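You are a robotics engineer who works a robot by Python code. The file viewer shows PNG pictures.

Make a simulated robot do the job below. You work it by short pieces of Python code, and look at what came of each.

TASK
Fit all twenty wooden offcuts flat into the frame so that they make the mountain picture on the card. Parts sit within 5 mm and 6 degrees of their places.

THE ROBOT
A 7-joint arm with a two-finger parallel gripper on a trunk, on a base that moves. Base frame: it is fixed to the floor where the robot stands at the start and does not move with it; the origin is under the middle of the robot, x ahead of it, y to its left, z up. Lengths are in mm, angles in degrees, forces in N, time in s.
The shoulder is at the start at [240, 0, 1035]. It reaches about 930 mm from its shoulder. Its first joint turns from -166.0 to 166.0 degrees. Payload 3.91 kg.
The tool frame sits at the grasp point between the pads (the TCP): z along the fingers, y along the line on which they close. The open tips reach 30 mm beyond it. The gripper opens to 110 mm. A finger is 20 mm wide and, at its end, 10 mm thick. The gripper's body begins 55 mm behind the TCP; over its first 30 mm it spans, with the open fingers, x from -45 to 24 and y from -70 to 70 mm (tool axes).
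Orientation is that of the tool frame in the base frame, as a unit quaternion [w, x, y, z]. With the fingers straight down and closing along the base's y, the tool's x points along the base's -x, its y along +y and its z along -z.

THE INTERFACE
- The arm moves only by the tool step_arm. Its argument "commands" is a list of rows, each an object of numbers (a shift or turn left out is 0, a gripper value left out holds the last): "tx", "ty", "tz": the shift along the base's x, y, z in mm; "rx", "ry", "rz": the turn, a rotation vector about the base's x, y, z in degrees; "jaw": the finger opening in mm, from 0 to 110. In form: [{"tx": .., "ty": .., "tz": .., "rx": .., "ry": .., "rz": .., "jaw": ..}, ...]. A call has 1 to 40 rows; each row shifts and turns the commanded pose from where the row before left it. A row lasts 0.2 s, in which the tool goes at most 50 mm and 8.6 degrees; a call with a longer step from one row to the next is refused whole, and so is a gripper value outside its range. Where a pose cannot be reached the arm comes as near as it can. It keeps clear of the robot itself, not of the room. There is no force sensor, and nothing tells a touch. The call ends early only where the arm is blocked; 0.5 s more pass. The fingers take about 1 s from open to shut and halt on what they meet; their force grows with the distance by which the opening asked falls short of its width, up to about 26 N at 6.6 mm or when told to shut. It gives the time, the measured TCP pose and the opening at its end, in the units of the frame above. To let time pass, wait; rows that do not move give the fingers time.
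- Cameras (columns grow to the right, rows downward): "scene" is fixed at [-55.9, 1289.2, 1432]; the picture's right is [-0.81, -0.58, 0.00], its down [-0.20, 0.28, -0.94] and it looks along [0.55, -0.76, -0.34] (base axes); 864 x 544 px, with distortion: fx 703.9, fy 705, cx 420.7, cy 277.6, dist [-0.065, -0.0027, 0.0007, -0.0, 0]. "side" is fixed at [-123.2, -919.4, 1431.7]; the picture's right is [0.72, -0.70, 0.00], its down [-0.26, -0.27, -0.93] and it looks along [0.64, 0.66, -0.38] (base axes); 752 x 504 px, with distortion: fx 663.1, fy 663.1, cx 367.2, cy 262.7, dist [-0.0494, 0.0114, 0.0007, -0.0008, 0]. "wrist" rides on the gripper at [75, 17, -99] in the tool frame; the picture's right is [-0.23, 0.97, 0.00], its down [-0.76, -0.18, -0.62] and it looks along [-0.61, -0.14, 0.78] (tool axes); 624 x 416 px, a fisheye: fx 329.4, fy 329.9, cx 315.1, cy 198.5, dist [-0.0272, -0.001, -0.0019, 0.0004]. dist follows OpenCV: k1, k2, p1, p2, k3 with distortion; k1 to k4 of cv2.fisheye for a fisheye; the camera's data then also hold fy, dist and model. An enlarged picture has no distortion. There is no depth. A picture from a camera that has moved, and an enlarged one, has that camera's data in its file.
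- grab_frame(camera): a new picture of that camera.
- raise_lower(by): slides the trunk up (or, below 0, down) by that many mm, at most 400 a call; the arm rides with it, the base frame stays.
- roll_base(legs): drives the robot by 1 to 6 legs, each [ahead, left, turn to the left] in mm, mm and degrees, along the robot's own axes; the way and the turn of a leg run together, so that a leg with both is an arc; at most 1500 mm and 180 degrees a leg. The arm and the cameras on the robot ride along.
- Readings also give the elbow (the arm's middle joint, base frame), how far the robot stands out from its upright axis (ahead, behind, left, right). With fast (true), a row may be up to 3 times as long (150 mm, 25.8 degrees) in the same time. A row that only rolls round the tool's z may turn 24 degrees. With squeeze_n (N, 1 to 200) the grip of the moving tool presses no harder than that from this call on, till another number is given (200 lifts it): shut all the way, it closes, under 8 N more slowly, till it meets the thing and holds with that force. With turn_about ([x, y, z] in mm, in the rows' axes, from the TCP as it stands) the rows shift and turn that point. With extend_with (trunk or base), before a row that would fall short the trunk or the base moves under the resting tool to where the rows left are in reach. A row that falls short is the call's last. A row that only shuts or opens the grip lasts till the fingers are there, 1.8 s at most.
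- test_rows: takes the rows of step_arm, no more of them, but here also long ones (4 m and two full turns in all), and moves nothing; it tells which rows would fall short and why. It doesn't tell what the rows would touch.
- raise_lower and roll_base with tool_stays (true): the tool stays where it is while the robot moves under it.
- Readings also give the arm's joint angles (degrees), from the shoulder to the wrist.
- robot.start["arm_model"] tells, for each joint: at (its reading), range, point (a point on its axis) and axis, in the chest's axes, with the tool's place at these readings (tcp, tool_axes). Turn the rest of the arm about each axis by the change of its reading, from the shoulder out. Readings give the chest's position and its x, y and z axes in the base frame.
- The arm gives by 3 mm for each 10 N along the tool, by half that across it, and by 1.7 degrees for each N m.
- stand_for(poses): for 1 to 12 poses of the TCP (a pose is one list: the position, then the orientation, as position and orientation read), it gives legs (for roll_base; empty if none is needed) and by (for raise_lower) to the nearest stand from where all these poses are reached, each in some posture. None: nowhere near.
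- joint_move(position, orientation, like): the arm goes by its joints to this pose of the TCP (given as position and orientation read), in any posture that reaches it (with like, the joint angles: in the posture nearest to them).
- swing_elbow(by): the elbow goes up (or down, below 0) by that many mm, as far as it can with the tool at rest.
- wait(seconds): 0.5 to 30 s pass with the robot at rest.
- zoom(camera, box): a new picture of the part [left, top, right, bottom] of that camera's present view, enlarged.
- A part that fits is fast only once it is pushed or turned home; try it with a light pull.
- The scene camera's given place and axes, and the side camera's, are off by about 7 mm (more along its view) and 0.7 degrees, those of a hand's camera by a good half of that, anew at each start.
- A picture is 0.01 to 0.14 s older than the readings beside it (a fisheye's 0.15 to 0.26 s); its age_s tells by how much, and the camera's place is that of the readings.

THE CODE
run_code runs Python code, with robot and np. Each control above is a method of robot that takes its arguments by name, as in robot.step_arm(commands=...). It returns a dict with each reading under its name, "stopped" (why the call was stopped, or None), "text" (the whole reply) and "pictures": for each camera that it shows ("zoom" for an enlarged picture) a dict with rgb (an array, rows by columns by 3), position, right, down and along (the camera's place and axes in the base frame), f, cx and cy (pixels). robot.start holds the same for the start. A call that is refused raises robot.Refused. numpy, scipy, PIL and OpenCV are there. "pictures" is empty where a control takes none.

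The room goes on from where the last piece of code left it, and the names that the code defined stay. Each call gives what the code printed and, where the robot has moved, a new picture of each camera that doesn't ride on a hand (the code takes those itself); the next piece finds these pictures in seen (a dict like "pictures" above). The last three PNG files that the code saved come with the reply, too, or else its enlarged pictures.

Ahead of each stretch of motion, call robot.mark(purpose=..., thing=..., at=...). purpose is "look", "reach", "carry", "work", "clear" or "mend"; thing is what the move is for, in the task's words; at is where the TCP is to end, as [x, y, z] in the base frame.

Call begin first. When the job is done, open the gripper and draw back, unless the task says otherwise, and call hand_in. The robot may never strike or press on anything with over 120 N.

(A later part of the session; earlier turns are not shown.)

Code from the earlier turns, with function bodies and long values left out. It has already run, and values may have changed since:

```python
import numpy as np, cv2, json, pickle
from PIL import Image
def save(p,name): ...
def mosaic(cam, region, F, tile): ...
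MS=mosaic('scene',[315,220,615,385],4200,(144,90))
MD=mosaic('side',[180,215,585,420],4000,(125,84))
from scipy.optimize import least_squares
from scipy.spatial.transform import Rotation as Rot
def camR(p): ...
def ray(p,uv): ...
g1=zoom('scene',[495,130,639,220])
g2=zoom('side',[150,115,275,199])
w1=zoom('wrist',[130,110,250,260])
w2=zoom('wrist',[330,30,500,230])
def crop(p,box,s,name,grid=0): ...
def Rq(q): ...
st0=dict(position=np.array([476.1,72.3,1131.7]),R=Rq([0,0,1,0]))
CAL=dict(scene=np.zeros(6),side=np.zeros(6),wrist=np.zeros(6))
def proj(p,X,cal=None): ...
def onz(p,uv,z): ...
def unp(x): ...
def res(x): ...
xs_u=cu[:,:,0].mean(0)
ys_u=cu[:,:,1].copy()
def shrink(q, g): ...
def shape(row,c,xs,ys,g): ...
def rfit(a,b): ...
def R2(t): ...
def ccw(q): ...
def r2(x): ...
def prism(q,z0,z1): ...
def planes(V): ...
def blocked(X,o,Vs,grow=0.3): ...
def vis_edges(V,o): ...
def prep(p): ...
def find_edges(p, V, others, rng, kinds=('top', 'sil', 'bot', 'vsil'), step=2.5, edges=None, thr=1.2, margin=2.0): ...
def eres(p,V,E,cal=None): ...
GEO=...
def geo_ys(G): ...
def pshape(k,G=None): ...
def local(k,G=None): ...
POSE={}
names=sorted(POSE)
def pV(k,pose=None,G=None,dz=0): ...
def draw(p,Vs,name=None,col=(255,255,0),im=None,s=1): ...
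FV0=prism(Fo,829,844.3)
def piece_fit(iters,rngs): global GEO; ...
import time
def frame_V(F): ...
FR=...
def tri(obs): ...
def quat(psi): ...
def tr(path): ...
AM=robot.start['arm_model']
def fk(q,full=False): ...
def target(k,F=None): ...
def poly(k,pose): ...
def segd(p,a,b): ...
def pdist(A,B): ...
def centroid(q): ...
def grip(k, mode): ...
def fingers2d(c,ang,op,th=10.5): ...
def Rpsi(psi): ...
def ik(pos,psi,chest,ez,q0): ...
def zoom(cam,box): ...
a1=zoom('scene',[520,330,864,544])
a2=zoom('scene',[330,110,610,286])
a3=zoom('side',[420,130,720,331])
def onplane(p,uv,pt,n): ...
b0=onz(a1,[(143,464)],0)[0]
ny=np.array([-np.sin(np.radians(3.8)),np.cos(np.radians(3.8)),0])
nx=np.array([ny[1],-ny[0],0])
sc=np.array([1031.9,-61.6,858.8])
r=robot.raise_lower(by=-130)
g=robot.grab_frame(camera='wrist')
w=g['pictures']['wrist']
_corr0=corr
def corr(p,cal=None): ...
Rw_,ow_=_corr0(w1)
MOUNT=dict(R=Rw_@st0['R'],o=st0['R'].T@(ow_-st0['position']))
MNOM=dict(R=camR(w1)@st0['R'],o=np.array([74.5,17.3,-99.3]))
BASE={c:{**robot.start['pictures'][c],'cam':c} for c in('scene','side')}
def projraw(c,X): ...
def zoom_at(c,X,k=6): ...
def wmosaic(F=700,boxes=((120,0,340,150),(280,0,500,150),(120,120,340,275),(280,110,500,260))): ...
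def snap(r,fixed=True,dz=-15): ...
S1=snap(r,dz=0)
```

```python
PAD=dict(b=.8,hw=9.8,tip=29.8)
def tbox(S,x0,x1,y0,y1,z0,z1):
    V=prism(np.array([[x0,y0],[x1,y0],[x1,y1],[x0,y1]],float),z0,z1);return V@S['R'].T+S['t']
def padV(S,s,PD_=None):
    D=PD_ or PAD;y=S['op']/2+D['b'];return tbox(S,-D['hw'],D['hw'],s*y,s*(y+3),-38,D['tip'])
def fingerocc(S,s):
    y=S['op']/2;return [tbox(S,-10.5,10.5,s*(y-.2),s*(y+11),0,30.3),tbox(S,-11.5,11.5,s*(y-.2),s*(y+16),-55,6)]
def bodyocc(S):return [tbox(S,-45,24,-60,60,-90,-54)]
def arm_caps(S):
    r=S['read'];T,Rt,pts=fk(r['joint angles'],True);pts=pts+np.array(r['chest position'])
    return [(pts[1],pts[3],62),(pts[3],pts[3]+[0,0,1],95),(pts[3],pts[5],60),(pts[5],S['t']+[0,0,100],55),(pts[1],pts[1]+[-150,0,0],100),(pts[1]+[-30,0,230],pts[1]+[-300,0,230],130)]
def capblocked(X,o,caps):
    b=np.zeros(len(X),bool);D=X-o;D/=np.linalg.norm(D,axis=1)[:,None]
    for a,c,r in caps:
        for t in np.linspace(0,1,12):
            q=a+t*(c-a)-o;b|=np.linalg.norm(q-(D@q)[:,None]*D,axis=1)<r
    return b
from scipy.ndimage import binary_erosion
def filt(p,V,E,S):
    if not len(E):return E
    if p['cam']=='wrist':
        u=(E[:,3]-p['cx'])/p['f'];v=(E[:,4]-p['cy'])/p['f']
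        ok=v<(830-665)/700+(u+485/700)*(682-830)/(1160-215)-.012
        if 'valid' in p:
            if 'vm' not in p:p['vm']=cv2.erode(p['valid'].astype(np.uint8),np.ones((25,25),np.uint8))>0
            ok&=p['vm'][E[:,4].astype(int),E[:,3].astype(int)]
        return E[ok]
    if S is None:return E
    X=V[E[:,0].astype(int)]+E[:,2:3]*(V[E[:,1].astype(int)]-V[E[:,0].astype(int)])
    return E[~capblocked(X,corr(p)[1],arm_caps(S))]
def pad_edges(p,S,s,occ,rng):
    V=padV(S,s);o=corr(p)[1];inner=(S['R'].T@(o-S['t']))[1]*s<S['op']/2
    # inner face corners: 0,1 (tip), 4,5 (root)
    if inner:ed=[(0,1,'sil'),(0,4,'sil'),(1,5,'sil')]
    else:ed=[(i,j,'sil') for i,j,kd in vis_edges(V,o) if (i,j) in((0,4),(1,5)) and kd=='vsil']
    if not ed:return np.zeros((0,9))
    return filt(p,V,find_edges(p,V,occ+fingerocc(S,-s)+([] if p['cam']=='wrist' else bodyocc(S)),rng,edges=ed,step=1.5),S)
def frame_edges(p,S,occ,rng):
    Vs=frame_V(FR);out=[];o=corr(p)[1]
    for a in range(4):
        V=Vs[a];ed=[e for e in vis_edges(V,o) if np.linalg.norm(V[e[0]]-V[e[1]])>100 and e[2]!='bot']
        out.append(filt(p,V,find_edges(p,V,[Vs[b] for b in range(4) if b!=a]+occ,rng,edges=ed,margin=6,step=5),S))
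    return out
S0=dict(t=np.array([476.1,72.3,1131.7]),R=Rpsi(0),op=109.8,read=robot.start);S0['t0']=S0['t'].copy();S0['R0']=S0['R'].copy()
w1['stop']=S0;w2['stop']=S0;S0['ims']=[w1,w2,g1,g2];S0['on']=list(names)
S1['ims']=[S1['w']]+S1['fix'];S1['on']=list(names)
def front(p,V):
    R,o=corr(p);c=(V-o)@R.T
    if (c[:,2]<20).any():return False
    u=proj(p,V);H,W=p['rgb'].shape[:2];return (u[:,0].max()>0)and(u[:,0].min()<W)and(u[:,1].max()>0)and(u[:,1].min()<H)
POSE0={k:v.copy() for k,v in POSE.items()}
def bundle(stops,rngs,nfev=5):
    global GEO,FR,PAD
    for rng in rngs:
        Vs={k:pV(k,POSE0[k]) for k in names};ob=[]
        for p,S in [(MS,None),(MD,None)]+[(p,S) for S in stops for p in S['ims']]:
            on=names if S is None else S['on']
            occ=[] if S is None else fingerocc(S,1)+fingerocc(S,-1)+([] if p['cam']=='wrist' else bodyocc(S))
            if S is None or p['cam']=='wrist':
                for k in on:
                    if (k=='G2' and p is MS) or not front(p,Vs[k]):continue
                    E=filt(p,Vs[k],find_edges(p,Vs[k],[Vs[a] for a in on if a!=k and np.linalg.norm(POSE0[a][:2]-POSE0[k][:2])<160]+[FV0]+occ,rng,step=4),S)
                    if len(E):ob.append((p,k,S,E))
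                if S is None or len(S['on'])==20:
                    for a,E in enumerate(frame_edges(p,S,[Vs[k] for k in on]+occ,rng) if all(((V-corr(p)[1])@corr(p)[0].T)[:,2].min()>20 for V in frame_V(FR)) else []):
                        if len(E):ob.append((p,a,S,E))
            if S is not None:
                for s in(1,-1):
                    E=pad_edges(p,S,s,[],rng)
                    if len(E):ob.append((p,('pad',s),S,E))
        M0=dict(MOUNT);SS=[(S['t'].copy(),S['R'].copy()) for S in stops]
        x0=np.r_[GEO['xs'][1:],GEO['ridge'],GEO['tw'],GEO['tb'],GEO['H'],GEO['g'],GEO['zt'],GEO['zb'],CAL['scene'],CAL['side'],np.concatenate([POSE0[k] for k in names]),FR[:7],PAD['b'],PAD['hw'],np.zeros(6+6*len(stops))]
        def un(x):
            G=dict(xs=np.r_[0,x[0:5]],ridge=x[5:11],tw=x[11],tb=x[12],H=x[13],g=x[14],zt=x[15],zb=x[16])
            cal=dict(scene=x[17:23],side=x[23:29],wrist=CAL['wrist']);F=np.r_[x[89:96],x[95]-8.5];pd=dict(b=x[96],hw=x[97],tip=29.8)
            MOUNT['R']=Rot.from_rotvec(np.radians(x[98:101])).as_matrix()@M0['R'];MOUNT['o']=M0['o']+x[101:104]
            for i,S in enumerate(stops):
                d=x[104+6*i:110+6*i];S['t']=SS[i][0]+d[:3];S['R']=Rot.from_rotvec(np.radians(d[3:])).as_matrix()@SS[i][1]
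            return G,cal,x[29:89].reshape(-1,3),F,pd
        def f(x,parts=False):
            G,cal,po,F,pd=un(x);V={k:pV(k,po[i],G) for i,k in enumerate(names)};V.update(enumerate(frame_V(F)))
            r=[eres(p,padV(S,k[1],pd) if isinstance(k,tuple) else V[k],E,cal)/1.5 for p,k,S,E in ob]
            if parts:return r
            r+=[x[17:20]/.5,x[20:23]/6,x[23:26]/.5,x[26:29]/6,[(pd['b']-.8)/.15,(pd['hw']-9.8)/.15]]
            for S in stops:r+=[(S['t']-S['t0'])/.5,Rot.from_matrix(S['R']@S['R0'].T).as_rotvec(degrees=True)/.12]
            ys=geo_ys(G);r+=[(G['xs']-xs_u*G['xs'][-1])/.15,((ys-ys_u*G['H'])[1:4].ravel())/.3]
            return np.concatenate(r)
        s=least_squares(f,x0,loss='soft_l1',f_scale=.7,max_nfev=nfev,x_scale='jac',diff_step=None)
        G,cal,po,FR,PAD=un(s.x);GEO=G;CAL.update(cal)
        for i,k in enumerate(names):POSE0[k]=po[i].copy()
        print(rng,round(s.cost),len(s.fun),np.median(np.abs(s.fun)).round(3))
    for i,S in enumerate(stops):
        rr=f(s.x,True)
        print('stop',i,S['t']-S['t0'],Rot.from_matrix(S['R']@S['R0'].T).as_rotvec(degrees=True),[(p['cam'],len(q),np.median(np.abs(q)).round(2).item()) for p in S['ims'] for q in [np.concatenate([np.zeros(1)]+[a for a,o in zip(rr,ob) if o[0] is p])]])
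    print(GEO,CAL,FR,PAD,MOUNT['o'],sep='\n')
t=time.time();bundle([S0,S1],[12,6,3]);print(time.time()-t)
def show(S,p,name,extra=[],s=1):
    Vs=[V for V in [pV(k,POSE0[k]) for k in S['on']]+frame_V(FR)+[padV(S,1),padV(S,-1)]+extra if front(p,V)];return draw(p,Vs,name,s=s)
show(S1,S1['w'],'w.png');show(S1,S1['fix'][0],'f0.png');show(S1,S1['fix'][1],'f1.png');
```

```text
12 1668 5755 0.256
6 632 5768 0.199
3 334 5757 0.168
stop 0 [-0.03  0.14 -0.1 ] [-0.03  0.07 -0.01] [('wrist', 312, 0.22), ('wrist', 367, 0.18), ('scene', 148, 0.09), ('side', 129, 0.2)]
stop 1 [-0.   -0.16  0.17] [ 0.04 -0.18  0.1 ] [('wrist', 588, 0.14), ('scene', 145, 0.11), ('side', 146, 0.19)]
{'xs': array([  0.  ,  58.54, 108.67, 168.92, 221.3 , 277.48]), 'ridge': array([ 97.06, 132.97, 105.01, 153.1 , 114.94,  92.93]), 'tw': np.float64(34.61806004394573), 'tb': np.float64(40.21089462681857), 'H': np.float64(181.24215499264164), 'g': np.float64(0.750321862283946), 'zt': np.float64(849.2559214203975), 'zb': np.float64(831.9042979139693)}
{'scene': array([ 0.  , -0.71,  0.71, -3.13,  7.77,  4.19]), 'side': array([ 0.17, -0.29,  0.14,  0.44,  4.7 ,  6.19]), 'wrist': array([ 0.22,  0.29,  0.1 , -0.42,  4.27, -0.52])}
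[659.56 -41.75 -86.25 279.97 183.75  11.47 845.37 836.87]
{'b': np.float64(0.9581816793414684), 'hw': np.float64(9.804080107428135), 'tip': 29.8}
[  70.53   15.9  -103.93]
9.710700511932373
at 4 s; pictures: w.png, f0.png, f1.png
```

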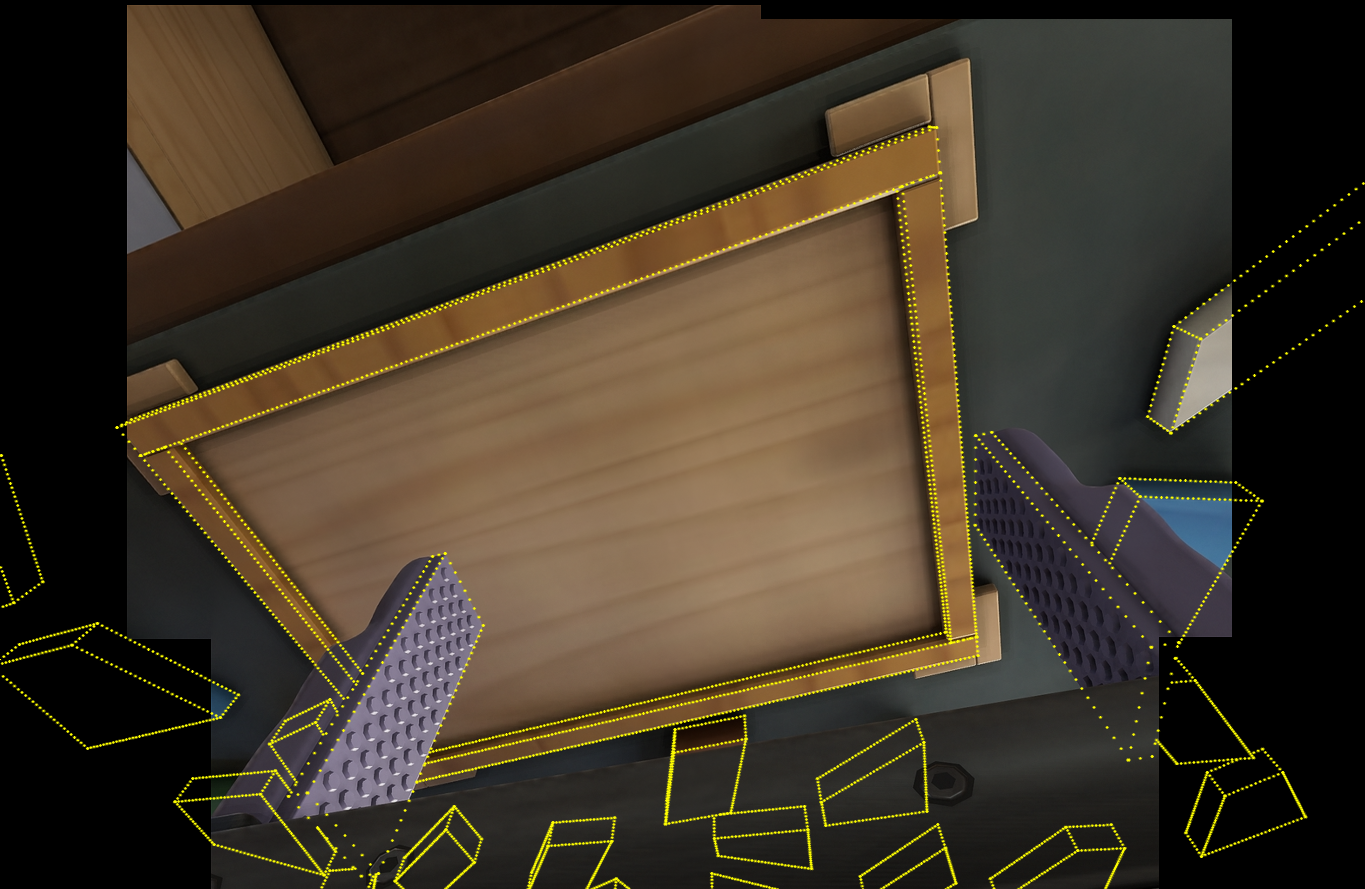

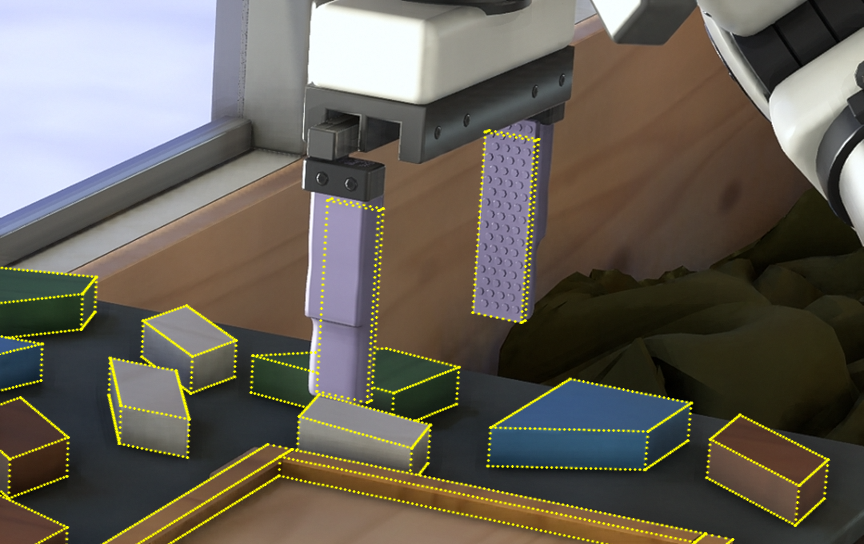

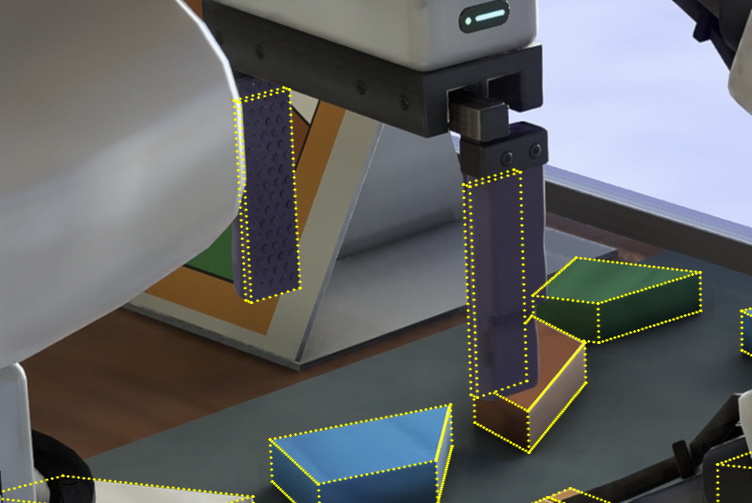

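```python
CMD=np.r_[S1['t'],0.];JAW=110.
LOG=[]
def plan(a,b,up=0,down=0,zT=None,jaw=None,vmax=44,wmax=8.2,vend=5):
    a=np.array(a,float);b=np.array(b,float)
    A=a+[0,0,up,0];B=b+[0,0,down,0];dist=np.linalg.norm(B[:2]-A[:2]);L=max(dist,abs(B[3]-A[3])*vmax/wmax*.6,1e-6)
    pts=[a+(A-a)*t for t in np.linspace(0,1,30)[:-1]] if up else []
    if zT is None: mid=[A+(B-A)*t for t in np.linspace(0,1,100)]
    else:
        mid=[];fa=min(.5,max(70,1.6*abs(zT-A[2]))/L);fb=min(.5,70/L)
        for ph in np.linspace(0,np.pi,400):
            u=(1-np.cos(ph))/2;q=A+(B-A)*u
            if A[2]>zT: # coming from above: sink along the way
                za=A[2]+(zT-A[2])*min(1,u/max(1e-6,1-fb))
            else: za=A[2]+(zT-A[2])*np.sqrt(1-(1-min(1,u/fa))**2)
            q[2]=za-(zT-B[2])*(1-np.sqrt(1-(1-min(1,(1-u)/fb))**2));mid.append(q)
        pts0=len(pts)
    iA=len(pts);pts+=mid;iB=len(pts)-1
    if down:pts+=[B+(b-B)*t for t in np.linspace(0,1,30)[1:]]
    Pn=np.array(pts);d=np.diff(Pn,axis=0);dl=np.linalg.norm(d[:,:3],axis=1)
    ds=np.maximum(np.maximum(dl,np.abs(d[:,3])*vmax/wmax),1e-6);s=np.r_[0,np.cumsum(ds)]
    v=np.full(len(s),float(vmax))
    if up:v[:iA+1]=14
    if down:v[iB:]=11
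    v[0]=3;v[-1]=min(vend,3)
    acc=13.
    for i in range(1,len(s)):v[i]=min(v[i],np.sqrt(v[i-1]**2+2*acc*ds[i-1]))
    for i in range(len(s)-2,-1,-1):v[i]=min(v[i],np.sqrt(v[i+1]**2+2*acc*ds[i]))
    T=np.r_[0,np.cumsum(2*ds/(v[1:]+v[:-1]))];N=max(1,int(np.ceil(T[-1])))
    tt=np.linspace(0,T[-1],N+1);Q=np.array([np.interp(tt,T,Pn[:,j]) for j in range(4)]).T
    rows=[]
    for i in range(N):
        q=Q[i+1]-Q[i];row=dict(tx=float(q[0]),ty=float(q[1]),tz=float(q[2]),rz=float(q[3]))
        if jaw is not None and tt[i]>=T[iA]+(1 if up else 0)-1e-9:row['jaw']=float(jaw)
        rows.append(row)
    return rows,Q
def run(rows,end,test=True,**kw):
    global CMD
    if test:
        tx=robot.test_rows(commands=rows[:40])['text']
        if 'every row is in reach' not in tx:raise Exception(tx)
    for i in range(0,len(rows),40):
        r=robot.step_arm(commands=rows[i:i+40],**kw)
        if r['stopped']:print('STOPPED',r['text']);raise Exception('stopped')
    CMD=np.array(end,float);LOG.append((CMD.copy(),r));return r
def brief(r):
    rv=Rot.from_matrix(Rq(r['orientation'])@Rpsi(CMD[3]).T).as_rotvec(degrees=True)
    print('t',r['time_s'],'cmd',CMD,'read-cmd',np.array(r['position'])-CMD[:3],rv,'op',r['grip_width'],'j',r['joint angles'],'elbow',r['elbow'],'chest z',r['chest position'][2])
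def near(psi,ref,m=180):return ref+(psi-ref+m/2)%m-m/2
def pickpose(k,psiref,mode=None):
    mode=mode or('LR' if k[0] in 'GB' else 'TB');c,a,w,ov=grip(k,mode);po=POSE0[k]
    return R2(np.radians(po[2]))@c+po[:2],near(a+po[2]-90,psiref),w+.6
NAME=dict(B='blue sky',W='white snow',R='brown rock',G='green meadow')
def thing(k):return '%s offcut of column %s'%(NAME[k[0]],k[1])
k='R1';c,psi,w=pickpose(k,-50);ZT=GEO['zt']+.3
end=np.r_[c,ZT+12+30,psi];rows,Q=plan(CMD,end,down=3,zT=930,jaw=w+12);print(Q)
robot.mark(purpose='reach',thing=thing(k),at=[float(c[0]),float(c[1]),float(ZT+23)])
r=run(rows,end);brief(r)
S2=snap(r);S2['ims']=[S2['w']]+S2['fix'];S2['on']=list(names)
bundle([S0,S1,S2],[12,6,3]);print(S2['t']-CMD[:3],Rot.from_matrix(S2['R']@Rpsi(CMD[3]).T).as_rotvec(degrees=True))
show(S2,S2['w'],'w.png');show(S2,S2['fix'][0],'f0.png');show(S2,S2['fix'][1],'f1.png');
```

```text
[[ 596.06   20.86 1002.44    0.  ]
 [ 604.32   22.17 1000.22   -1.22]
 [ 623.67   25.24  995.01   -4.08]
 [ 654.13   30.08  986.81   -8.58]
 [ 693.23   36.29  976.29  -14.35]
 [ 732.95   42.6   965.6   -20.22]
 [ 772.67   48.9   954.91  -26.08]
 [ 812.39   55.21  944.22  -31.95]
 [ 852.11   61.52  933.53  -37.81]
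 [ 891.93   67.85  927.25  -43.69]
 [ 921.02   72.46  915.5   -47.99]
 [ 933.52   74.45  900.12  -49.83]
 [ 934.38   74.59  891.56  -49.96]]
t 6.7 cmd [934.38  74.59 891.56 -49.96] read-cmd [ 1.62 -0.39 -0.56] [0.   0.   0.16] op 45.5 j [26.5, 108.6, -84.7, 73.7, -73.4, 100.1, -80.6] elbow [682.0, -170.0, 1024.6] chest z 905.1
12 1550 6310 0.29
6 891 6314 0.242
3 505 6276 0.215
stop 0 [0.21 0.38 3.82] [-0.04  0.02  0.05] [('wrist', 312, 0.25), ('wrist', 368, 0.26), ('scene', 148, 0.08), ('side', 128, 0.16)]
stop 1 [0.3  0.06 4.2 ] [ 0.03 -0.16  0.14] [('wrist', 588, 0.33), ('scene', 145, 0.12), ('side', 146, 0.15)]
stop 2 [-0.46 -1.32  2.52] [-0.2  -0.07  0.18] [('wrist', 383, 0.29), ('scene', 149, 0.76), ('side', 1, 0.0)]
{'xs': array([  0.  ,  58.32, 108.39, 168.49, 220.78, 276.87]), 'ridge': array([ 96.64, 132.53, 104.71, 152.7 , 114.69,  92.72]), 'tw': np.float64(34.52294871804329), 'tb': np.float64(40.03682382406201), 'H': np.float64(180.840498479838), 'g': np.float64(0.6960018198672935), 'zt': np.float64(853.0843691008), 'zb': np.float64(835.7091228191374)}
{'scene': array([ 0.01, -0.68,  0.71, -2.81,  3.95,  2.59]), 'side': array([ 0.2 , -0.33,  0.16, -0.17,  0.43,  4.22]), 'wrist': array([ 0.22,  0.29,  0.1 , -0.42,  4.27, -0.52])}
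[660.15 -41.76 -86.27 278.87 182.93  12.1  849.07 840.57]
{'b': np.float64(0.9000302123397856), 'hw': np.float64(9.795803829806475), 'tip': 29.8}
[  70.37   16.05 -103.87]
[ 0.83 -1.8   1.81] [-0.16  0.04  0.24]
at 7 s; pictures: scene, side, w.png, f0.png, f1.png
```

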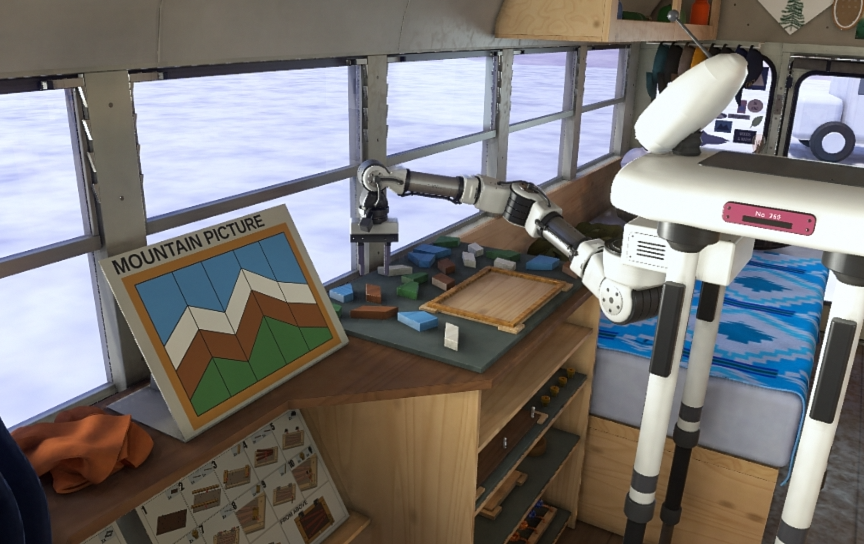

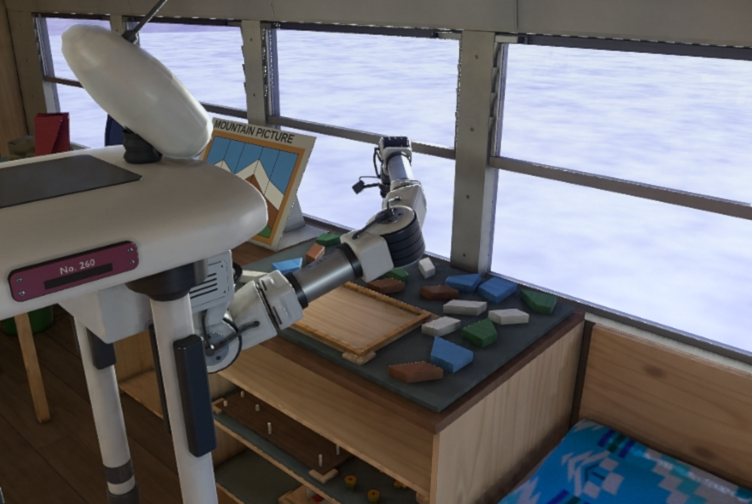

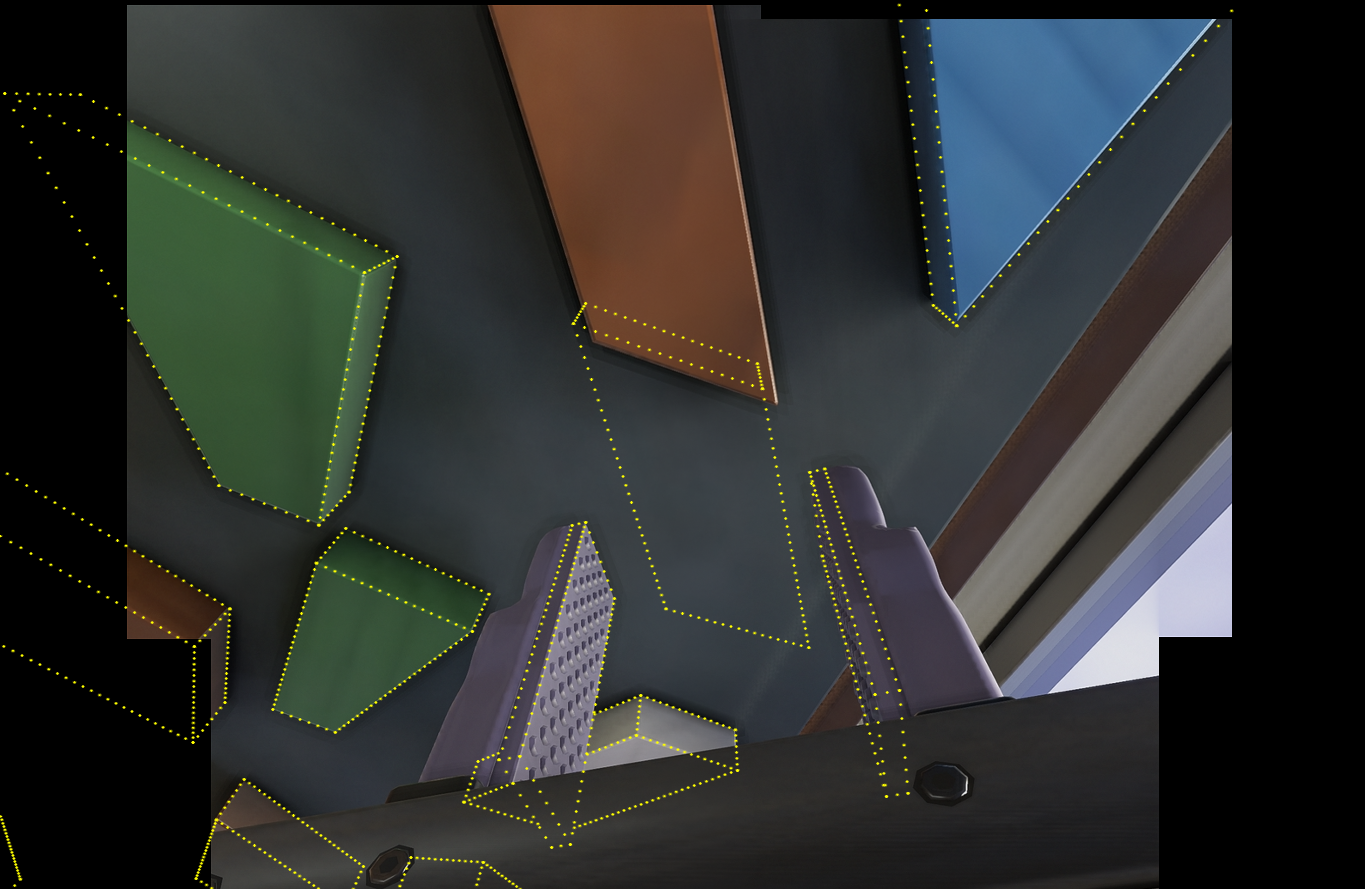

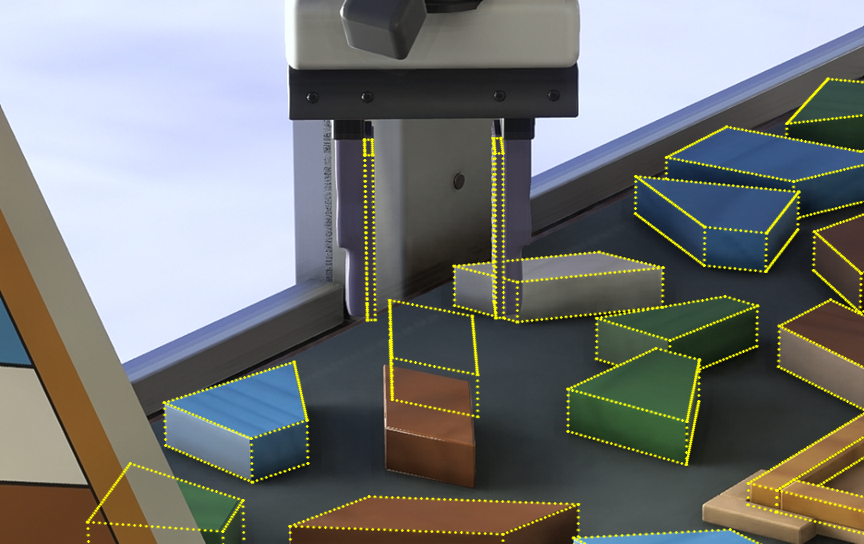

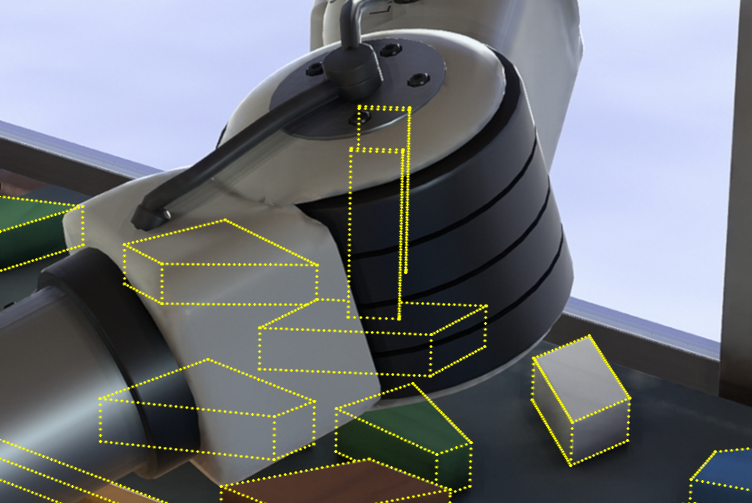

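```python
import inspect
S2['on']=[k for k in names if k!='R1']
def rob(r,c=.7):return np.sign(r)*c*np.sqrt(np.log1p((r/c)**2))
_ls=least_squares
def bundle(stops,rngs,nfev=6,verbose=True):
    global GEO,FR,PAD
    for rng in rngs:
        Vs={k:pV(k,POSE0[k]) for k in names};ob=[]
        for p,S in [(MS,None),(MD,None)]+[(p,S) for S in stops for p in S['ims']]:
            on=names if S is None else S['on']
            occ=[] if S is None else fingerocc(S,1)+fingerocc(S,-1)+([] if p['cam']=='wrist' else bodyocc(S))+S.get('occ',[])
            if S is None or p['cam']=='wrist':
                for k in on:
                    if (k=='G2' and p is MS) or not front(p,Vs[k]):continue
                    E=filt(p,Vs[k],find_edges(p,Vs[k],[Vs[a] for a in on if a!=k and np.linalg.norm(POSE0[a][:2]-POSE0[k][:2])<160]+[FV0]+occ,rng,step=4),S)
                    if len(E):ob.append((p,k,S,E))
                if S is None or S.get('frame',True):
                    for a,E in enumerate(frame_edges(p,S,[Vs[k] for k in on]+occ,rng) if all(((V-corr(p)[1])@corr(p)[0].T)[:,2].min()>20 for V in frame_V(FR)) else []):
                        if len(E):ob.append((p,a,S,E))
            if S is not None:
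                for s in(1,-1):
                    E=pad_edges(p,S,s,S.get('occ',[]),rng)
                    if len(E):ob.append((p,('pad',s),S,E))
        M0=dict(MOUNT);SS=[(S['t'].copy(),S['R'].copy()) for S in stops]
        x0=np.r_[GEO['xs'][1:],GEO['ridge'],GEO['tw'],GEO['tb'],GEO['H'],GEO['g'],GEO['zt'],GEO['zb'],CAL['scene'],CAL['side'],np.concatenate([POSE0[k] for k in names]),FR[:7],PAD['b'],PAD['hw'],np.zeros(6+6*len(stops))]
        def un(x):
            G=dict(xs=np.r_[0,x[0:5]],ridge=x[5:11],tw=x[11],tb=x[12],H=x[13],g=x[14],zt=x[15],zb=x[16])
            cal=dict(scene=x[17:23],side=x[23:29],wrist=CAL['wrist']);F=np.r_[x[89:96],x[95]-8.5];pd=dict(b=x[96],hw=x[97],tip=29.8)
            MOUNT['R']=Rot.from_rotvec(np.radians(x[98:101])).as_matrix()@M0['R'];MOUNT['o']=M0['o']+x[101:104]
            for i,S in enumerate(stops):
                d=x[104+6*i:110+6*i];S['t']=SS[i][0]+d[:3];S['R']=Rot.from_rotvec(np.radians(d[3:])).as_matrix()@SS[i][1]
            return G,cal,x[29:89].reshape(-1,3),F,pd
        def f(x,parts=False):
            G,cal,po,F,pd=un(x);V={k:pV(k,po[i],G) for i,k in enumerate(names)};V.update(enumerate(frame_V(F)))
            r=[eres(p,padV(S,k[1],pd) if isinstance(k,tuple) else V[k],E,cal) for p,k,S,E in ob]
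            if parts:return r
            r=[rob(np.concatenate(r),max(1.,rng/3))/2.5]
            r+=[x[17:20]/.5,x[20:23]/6,x[23:26]/.5,x[26:29]/6,[(pd['b']-.8)/.15,(pd['hw']-9.8)/.15]]
            for S in stops:r+=[(S['t']-S['t0'])/.5,Rot.from_matrix(S['R']@S['R0'].T).as_rotvec(degrees=True)/.12]
            ys=geo_ys(G);r+=[(G['xs']-xs_u*G['xs'][-1])/.15,((ys-ys_u*G['H'])[1:4].ravel())/.3]
            return np.concatenate(r)
        s=gn(f,x0,nfev)
        G,cal,po,FR,PAD=un(s);GEO=G;CAL.update(cal)
        for i,k in enumerate(names):POSE0[k]=po[i].copy()
    rr=f(s,True)
    for i,S in enumerate(stops):
        print('stop',i,S['t']-S['t0'],Rot.from_matrix(S['R']@S['R0'].T).as_rotvec(degrees=True),[(p['cam'],len(q),np.median(np.abs(q)).round(2).item()) for p in S['ims'] for q in [np.concatenate([np.zeros(1)]+[a for a,o in zip(rr,ob) if o[0] is p])]])
    print(GEO,CAL,FR,PAD,MOUNT['o'],sep='\n')
def gn(f,x0,n=5,h=1e-3,cov=False):
    x=np.array(x0,float);r=f(x)
    for it in range(n):
        J=np.array([(f(x+h*e)-r)/h for e in np.eye(len(x))]).T;Hs=J.T@J+1e-6*np.eye(len(x))
        dx=-np.linalg.solve(Hs,J.T@r)
        for a in(1,.5,.25,.1):
            r2=f(x+a*dx)
            if r2@r2<r@r:x=x+a*dx;r=r2;break
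        else:break
        if np.abs(dx).max()<.005:break
    f(x)
    return (x,np.sqrt(np.diag(np.linalg.inv(Hs)))) if cov else x
pr=onz(S2['fix'][0],[(385,366),(471,381),(474,447),(385,430)],GEO['zt'])[:,:2]
best=min((rfit(local('R1'),np.roll(ccw(pr),s_,0)) for s_ in range(4)),key=lambda a:a[2]+abs(np.degrees(a[0])-POSE0['R1'][2])/100);print(best,POSE0['R1'])
POSE={k:v.copy() for k,v in POSE0.items()};POSE['R1']=np.r_[best[1],np.degrees(best[0])]
S2['occ']=[pV('R1',POSE['R1'])];S2['frame']=False
bundle([S0,S1,S2],[8,4,3]);print(S2['t']-CMD[:3],Rot.from_matrix(S2['R']@Rpsi(CMD[3]).T).as_rotvec(degrees=True))
M2=mosaic('scene',[315,220,615,385],4200,(144,90))
draw(M2,[pV(k,POSE0[k]) for k in names]+frame_V(FR),'oS.png');im=Image.open('oS.png').crop((0,50,1750,850));im.save('t.png')
show(S2,S2['w'],'w.png');
```

```text
(np.float64(1.7212987386481227), array([888.44, 134.33]), np.float64(1.3006080605259225)) [935.13  74.42  98.6 ]
stop 0 [-0.19 -0.39  0.25] [-0.02  0.04  0.31] [('wrist', 312, 0.36), ('wrist', 367, 0.35), ('scene', 148, 0.26), ('side', 130, 0.34)]
stop 1 [0.34 0.12 0.53] [ 0.04 -0.14  0.39] [('wrist', 587, 0.39), ('scene', 145, 0.31), ('side', 146, 0.42)]
stop 2 [-0.13  0.32 -0.69] [ 0.09 -0.03  0.13] [('wrist', 381, 0.48), ('scene', 149, 0.62), ('side', 1, 0.0)]
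{'xs': array([  0.  ,  58.2 , 108.23, 168.24, 220.35, 276.19]), 'ridge': array([ 96.29, 132.14, 104.34, 152.15, 114.19,  92.3 ]), 'tw': np.float64(34.18772189971684), 'tb': np.float64(40.03638924859152), 'H': np.float64(180.2637540822368), 'g': np.float64(0.6018514418304848), 'zt': np.float64(849.3358749629302), 'zb': np.float64(831.985628476483)}
{'scene': array([ 0.03, -0.31,  0.83,  6.78,  7.26,  1.25]), 'side': array([ 0.21, -0.  ,  0.3 ,  7.19,  3.17,  6.16]), 'wrist': array([ 0.22,  0.29,  0.1 , -0.42,  4.27, -0.52])}
[660.62 -41.16 -85.92 278.84 183.01  12.06 845.43 836.93]
{'b': np.float64(0.9164360662257067), 'hw': np.float64(9.80329547277283), 'tip': 29.8}
[  70.58   15.85 -103.73]
[ 1.17 -0.16 -1.4 ] [0.12 0.08 0.18]
9 [4217, 4207, 4150, 4214, 4204, 4145, 4202, 4192, 4128] 2256 1418
at 7 s; pictures: t.png, w.png
```

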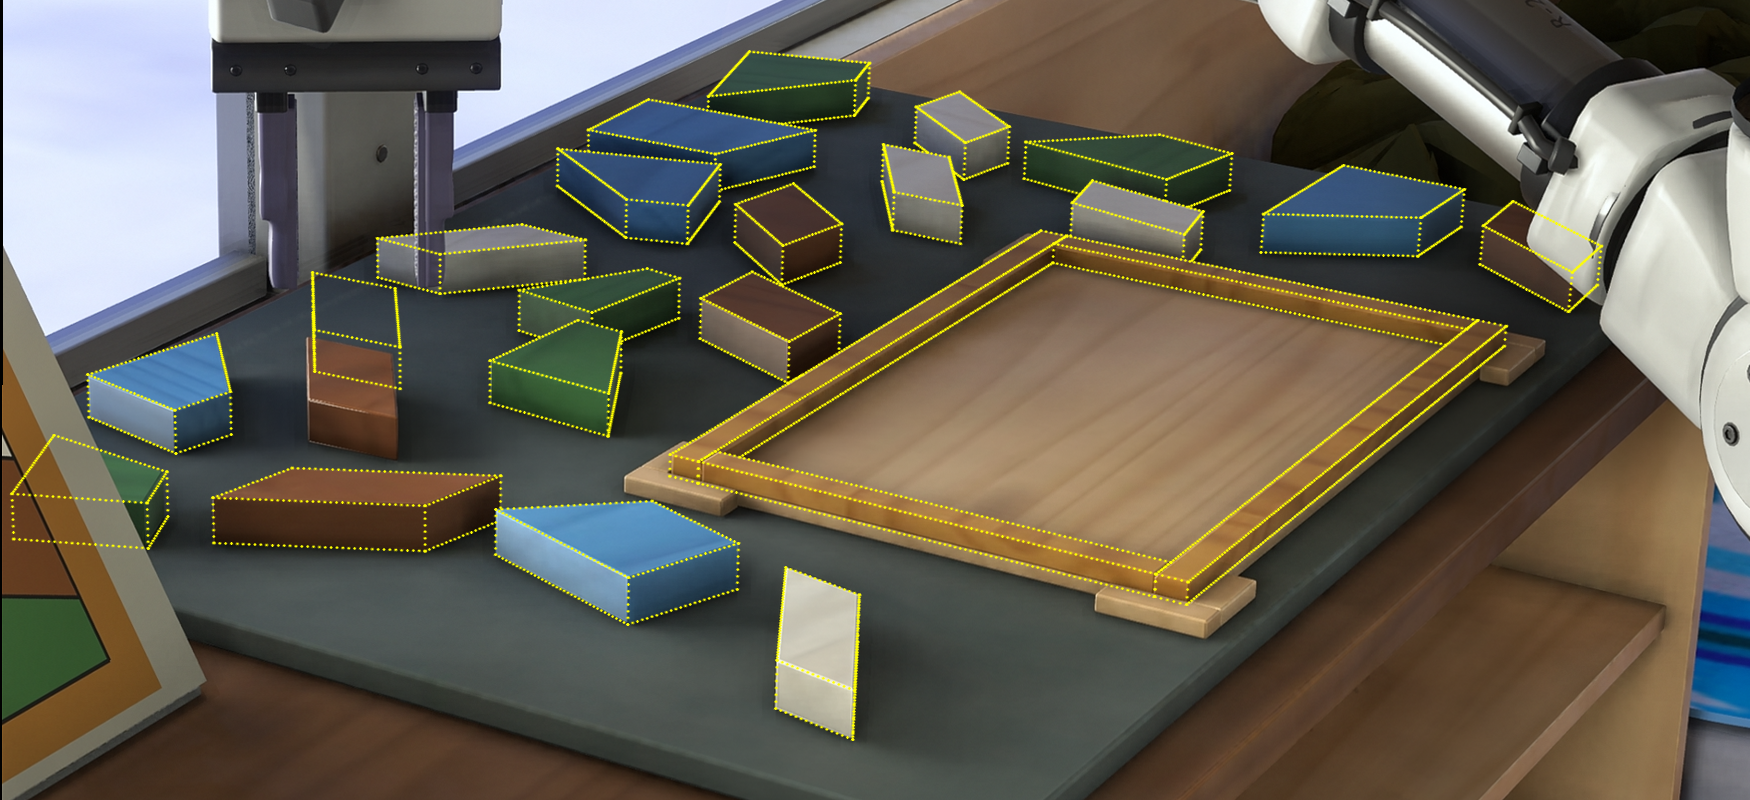

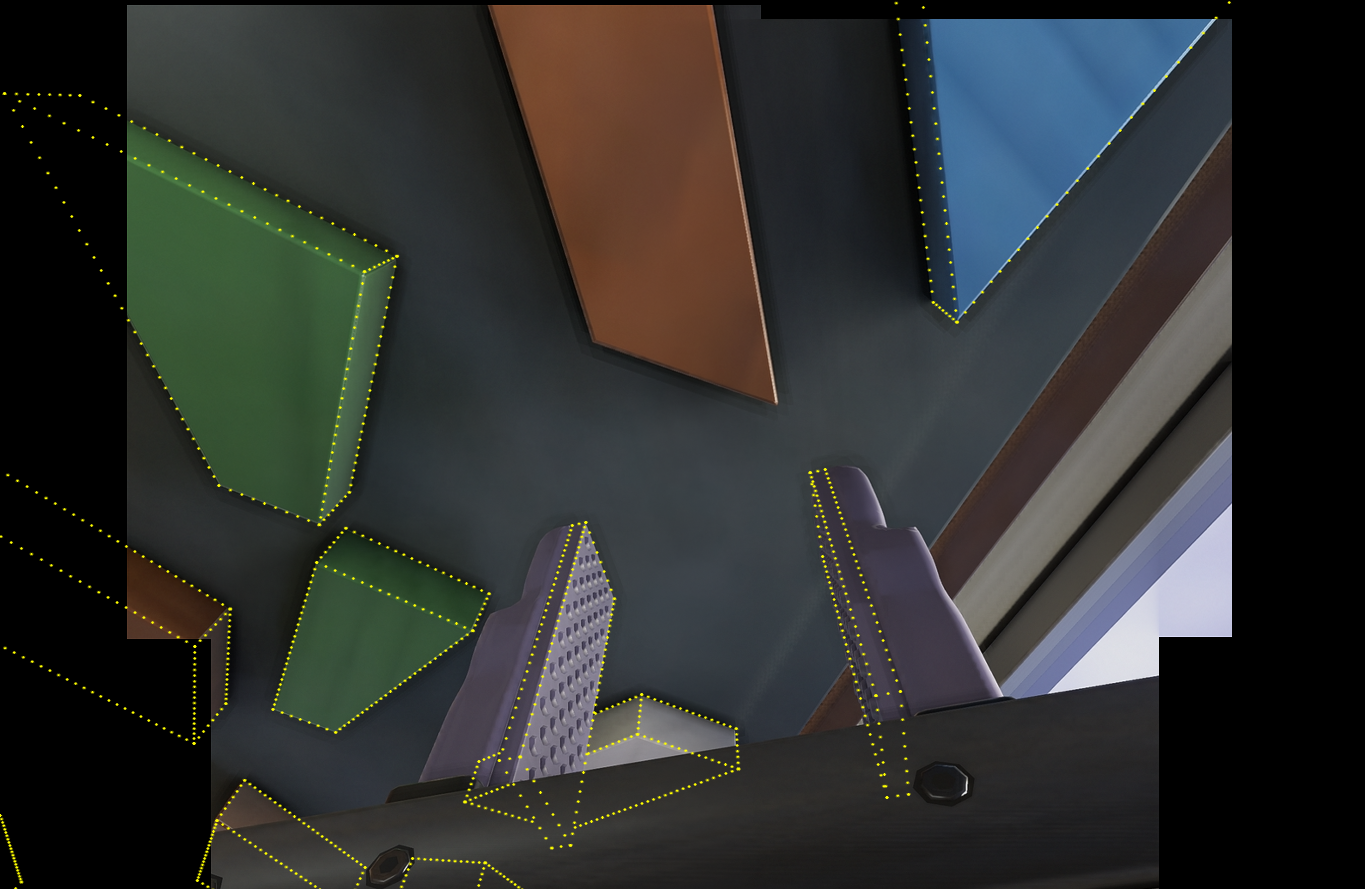

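```python
for p,c in((M2,'scene'),):p['cam']=c
DZ={k:0. for k in names};DZF=5.0
def curV(k,pose=None,dz=None):return pV(k,POSE[k] if pose is None else pose,dz=DZ[k] if dz is None else dz)
def heldV(k,S,h):
    # h: pose of the piece in the tool frame: (R,t), piece origin at its top face
    th=GEO['zt']-GEO['zb'];V=prism(local(k),-th,0);return (V@h[0].T+h[1])@S['R'].T+S['t']
def hold_from(k,S):
    Rp=Rot.from_euler('z',POSE[k][2],degrees=True).as_matrix();tp=np.r_[POSE[k][:2],GEO['zt']+DZ[k]]
    return (S['R'].T@Rp,S['R'].T@(tp-S['t']))
def clipfront(p,V):
    R,o=corr(p);return ((V-o)@R.T)[:,2].min()>15
def frame_segs():
    out=[]
    cx,cy,th,W,H,rw,zr,zf=FR;R=R2(np.radians(th));c=np.array([cx,cy])
    def box(u0,u1,v0,v1):return prism(np.array([[u0,v0],[u1,v0],[u1,v1],[u0,v1]])@R.T+c,zf,zr)
    us=np.linspace(-W/2,W/2,7);vs=np.linspace(-H/2,H/2,5)
    for a,b in zip(us[:-1],us[1:]):out+=[(box(a,b,-H/2-rw,-H/2),(0,2)),(box(a,b,H/2,H/2+rw),(0,2))]
    for a,b in zip(vs[:-1],vs[1:]):out+=[(box(-W/2-rw,-W/2,a,b),(1,3)),(box(W/2,W/2+rw,a,b),(1,3))]
    return out
def hidden_edges(k,V,o,Vs):
    # leave out edges that lie against a neighbour
    E=[]
    for i,j,kd in vis_edges(V,o):E.append((i,j,kd))
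    return E
def fit(S,free=(),held=None,h=None,rngs=(14,7,3.5,3),tool=True,psd=(6,6,6),hsd=(2,1,1.5,1.5,2,1.5),zfree=(),quiet=False):
    ims=[S['w']]+S['fix'];t0=S['t0'];R0=S['R0'];P0={k:POSE[k].copy() for k in free};h0=h;tilt={k:np.zeros(3) for k in zfree}
    def pieceV(k,pose,tl=None):
        V=curV(k,pose)
        if tl is not None:
            c=V.mean(0);V=(V-c)@Rot.from_rotvec(np.radians([tl[1],tl[2],0])).as_matrix().T+c+[0,0,tl[0]]
        return V
    for rng in rngs:
        Vs={k:pieceV(k,POSE[k],tilt.get(k)) for k in names if k!=held}
        if held:Vs[held]=heldV(held,S,h)
        cen={k:V.mean(0) for k,V in Vs.items()};FV=frame_V(FR);ob=[]
        for p in ims:
            wr=p['cam']=='wrist';o=corr(p)[1];rg=rng if wr else max(3,rng*.7)
            occ=fingerocc(S,1)+fingerocc(S,-1)+([] if wr else bodyocc(S))
            vis=[k for k in names if front(p,Vs[k])]
            for k in vis:
                if not wr and k not in free and k!=held:continue
                if wr and np.linalg.norm(cen[k]-S['t'])>230:continue
                if k=='G2' and p['cam']=='scene' and DZ[k]==0 and k!=held:continue
                oth=[Vs[a] for a in names if a!=k and np.linalg.norm(cen[a]-cen[k])<130]+FV+occ
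                E=filt(p,Vs[k],find_edges(p,Vs[k],oth,rg,step=2.5),S)
                if len(E):
                    if DZ[k]>0 and k!=held and len(E):
                        # drop samples within 3 mm of a neighbour: two edges lie too close there
                        V=Vs[k];X=V[E[:,0].astype(int)]+E[:,2:3]*(V[E[:,1].astype(int)]-V[E[:,0].astype(int)]);ok=np.ones(len(E),bool)
                        for a in names:
                            if a!=k and a!=held and DZ[a]>0:
                                pl=planes(Vs[a])[2:];ok&=(X@pl[:,:3].T-pl[:,3]).max(1)>3
                        if not wr or rng>4:E=E[ok]
                        else:E[~ok,7]*=.5
                    if len(E):ob.append((p,k,E))
            if wr and tool:
                for V,ee in frame_segs():
                    if not front(p,V) or np.linalg.norm(V.mean(0)-S['t'])>260:continue
                    ed=[e for e in vis_edges(V,o) if e[2] in('top','sil') and e[0] in ee]
                    if not ed:continue
                    E=filt(p,V,find_edges(p,V,[Vs[a] for a in vis if np.linalg.norm(cen[a]-V.mean(0))<110 or a==held]+occ,rg,edges=ed,margin=1.5,step=3),S)
                    if len(E):ob.append((p,V,E))
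            if not wr and tool:
                for s in(1,-1):
                    E=pad_edges(p,S,s,[Vs[a] for a in vis if np.linalg.norm(cen[a]-S['t'])<130],rg)
                    if len(E):E[:,7]*=.3;ob.append((p,('pad',s),E))
        ts,Rs=S['t'].copy(),S['R'].copy();hs=h;nf=len(free)
        x0=np.r_[np.zeros(6),np.concatenate([np.zeros(0)]+[POSE[k] for k in free]),np.zeros(6 if held else 0),np.concatenate([np.zeros(0)]+[tilt[k] for k in zfree])]
        def un(x):
            if tool:S['t']=ts+x[:3];S['R']=Rot.from_rotvec(np.radians(x[3:6])).as_matrix()@Rs
            po={k:x[6+3*i:9+3*i] for i,k in enumerate(free)};hh=None;n=6+3*nf
            if held:
                d=x[n:n+6];hh=(Rot.from_rotvec(np.radians(d[3:])).as_matrix()@hs[0],hs[1]+d[:3]);n+=6
            return po,hh,{k:x[n+3*i:n+3+3*i] for i,k in enumerate(zfree)}
        def f(x,parts=False):
            po,hh,tl=un(x);V=dict(Vs);V.update({k:pieceV(k,po[k],tl.get(k)) for k in free})
            if held:V[held]=heldV(held,S,hh)
            r=[eres(p,k if isinstance(k,np.ndarray) else padV(S,k[1]) if isinstance(k,tuple) else V[k],E) for p,k,E in ob]
            if parts:return r
            r=[rob(np.concatenate([np.zeros(1)]+r),max(1.,rng/3))/2.5]
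            r+=[(S['t']-t0)/.8,Rot.from_matrix(S['R']@R0.T).as_rotvec(degrees=True)/.15] if tool else [x[:6]]
            r+=[(po[k]-P0[k])/psd for k in free]+[tl[k]/3 for k in zfree]
            if held:r+=[np.r_[hh[1]-h0[1],Rot.from_matrix(hh[0]@h0[0].T).as_rotvec(degrees=True)]/hsd]
            return np.concatenate(r)
        x,sd=gn(f,x0,6,cov=True);po,h,tilt=un(x)
        for k in free:POSE[k]=po[k].copy()
    rr=f(x,True);S['h']=h;S['held']=held;S['tilt']=tilt;q={}
    for a,o_ in zip(rr,ob):
        key=(o_[0]['cam'][:2],o_[1] if isinstance(o_[1],str) and(o_[1] in free or o_[1]==held) else 'pad' if isinstance(o_[1],tuple) else 'rest');q.setdefault(key,[]).append(np.abs(a/o_[2][:,7]))
    S['q']={a:(len(np.concatenate(b)),round(float(np.median(np.concatenate(b))),2)) for a,b in q.items()}
    S['dt']=S['t']-CMD[:3];S['dr']=Rot.from_matrix(S['R']@Rpsi(CMD[3]).T).as_rotvec(degrees=True)
    if not quiet:
        print(' tool-cmd',S['dt'],S['dr'],'| vs read',S['t']-t0,'sd',sd[:3],' '.join('%s/%s:%d,%.1f'%(*a,*b) for a,b in S['q'].items()))
        for i,k in enumerate(free):print(' ',k,POSE[k],'moved',POSE[k]-P0[k],'sd',sd[6+3*i:9+3*i],tilt.get(k,''))
        if held:print('  in hand',held,h[1],'change',h[1]-h0[1],Rot.from_matrix(h[0]@h0[0].T).as_rotvec(degrees=True),'sd',sd[6+3*nf:12+3*nf])
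    return h
def view(S,name='v.png',extra=[],fi=(0,),box=(250,130,1100,760)):
    Vs=[heldV(k,S,S['h']) if k==S.get('held') else curV(k) for k in names]+frame_V(FR)+[padV(S,1),padV(S,-1)]+extra
    a=draw(S['w'],[V for V in Vs if front(S['w'],V)])[box[1]:box[3],box[0]:box[2]]
    bs=[]
    for i in fi:
        p=S['fix'][i];b=draw(p,[V for V in Vs if front(p,V)]);H,W=b.shape[:2];bs.append(b[H//2-170:H//2+145,W//2-220:W//2+220])
    b=np.vstack(bs)
    if len(fi)==1:b=cv2.resize(b[:,40:400],None,fx=1.6,fy=1.6)
    o=np.zeros((max(a.shape[0],b.shape[0]),a.shape[1]+b.shape[1],3),np.uint8);o[:a.shape[0],:a.shape[1]]=a;o[:b.shape[0],a.shape[1]:]=b
    Image.fromarray(o).save(name)
POSE={k:(POSE0[k].copy() if k!='R1' else POSE['R1']) for k in names}
fit(S2,free=['R1'],rngs=(25,14,7,3));view(S2,box=(250,0,1100,760))
```

```text
tool-cmd [ 1.28  0.05 -1.38] [0.11 0.15 0.21] | vs read [-0.02  0.53 -0.67] sd [0.13 0.13 0.19] wr/rest:315,0.5 wr/R1:33,0.4 sc/R1:135,1.0 sc/pad:206,1.2
  R1 [889.09 135.22  98.67] moved [0.65 0.9  0.04] sd [0.4  0.45 0.23]
at 7 s; pictures: v.png
```

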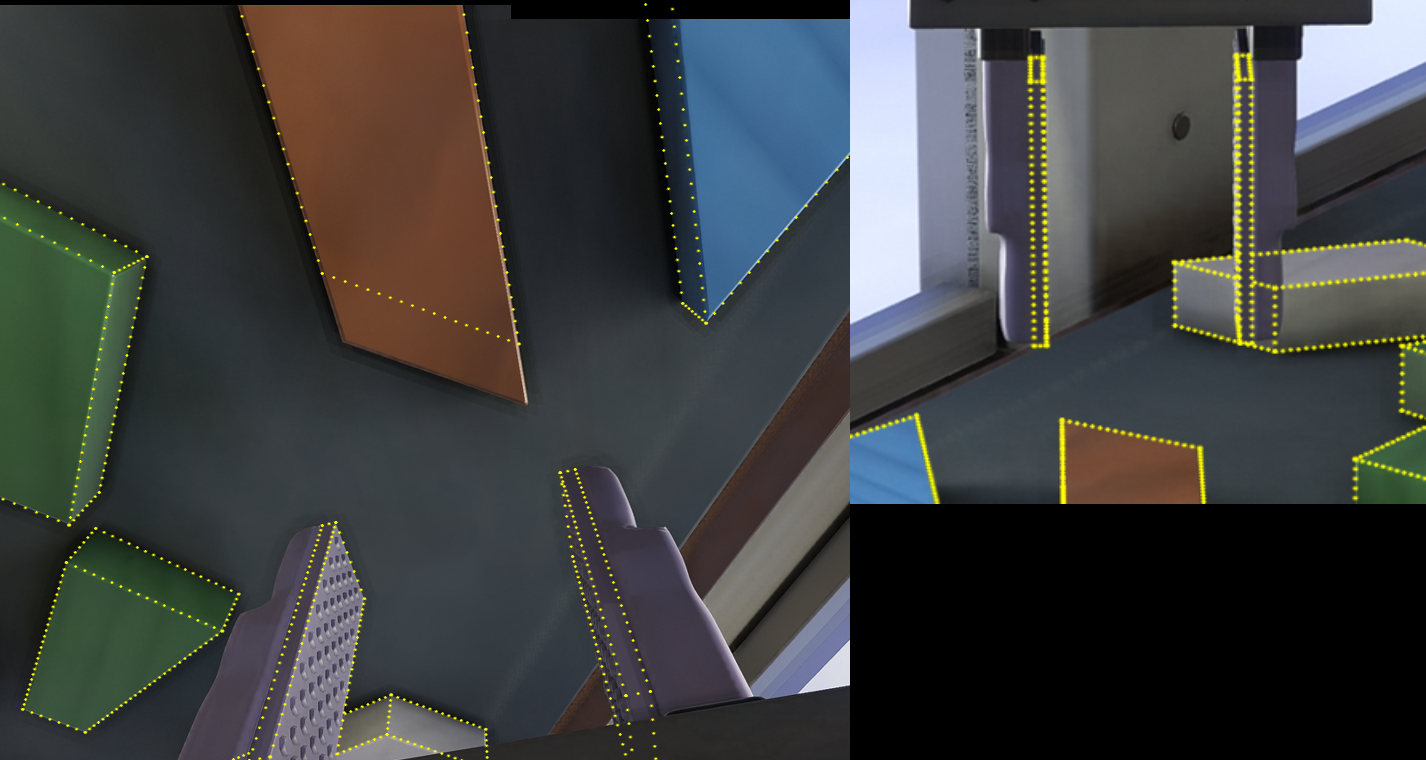

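```python
print(S2['w']['age_s'],S2['fix'][0]['age_s'])
S2b=snap(r);print(S2b['w']['age_s'],S2b['w']['position'],S2['w']['position'])
print(np.abs(S2b['w']['rgb'].astype(int)-S2['w']['rgb']).mean(),np.abs(S2b['fix'][0]['rgb'].astype(int)-S2['fix'][0]['rgb']).mean())
fit(S2b,free=['R1'],rngs=(25,14,7,3));view(S2b,box=(250,0,1100,760))
```

```text
0.179 0.043
0.179 [900.8 142.1 990.1] [900.8 142.1 990.1]
1.0163608669795396 5.084346064814815
 tool-cmd [ 1.26  0.03 -1.37] [0.12 0.14 0.21] | vs read [-0.04  0.51 -0.66] sd [0.13 0.13 0.19] wr/rest:315,0.5 wr/R1:32,0.5 sc/R1:135,0.8 sc/pad:206,1.2
  R1 [888.91 135.38  98.72] moved [-0.18  0.16  0.05] sd [0.4  0.45 0.23]
at 7 s; pictures: v.png
```

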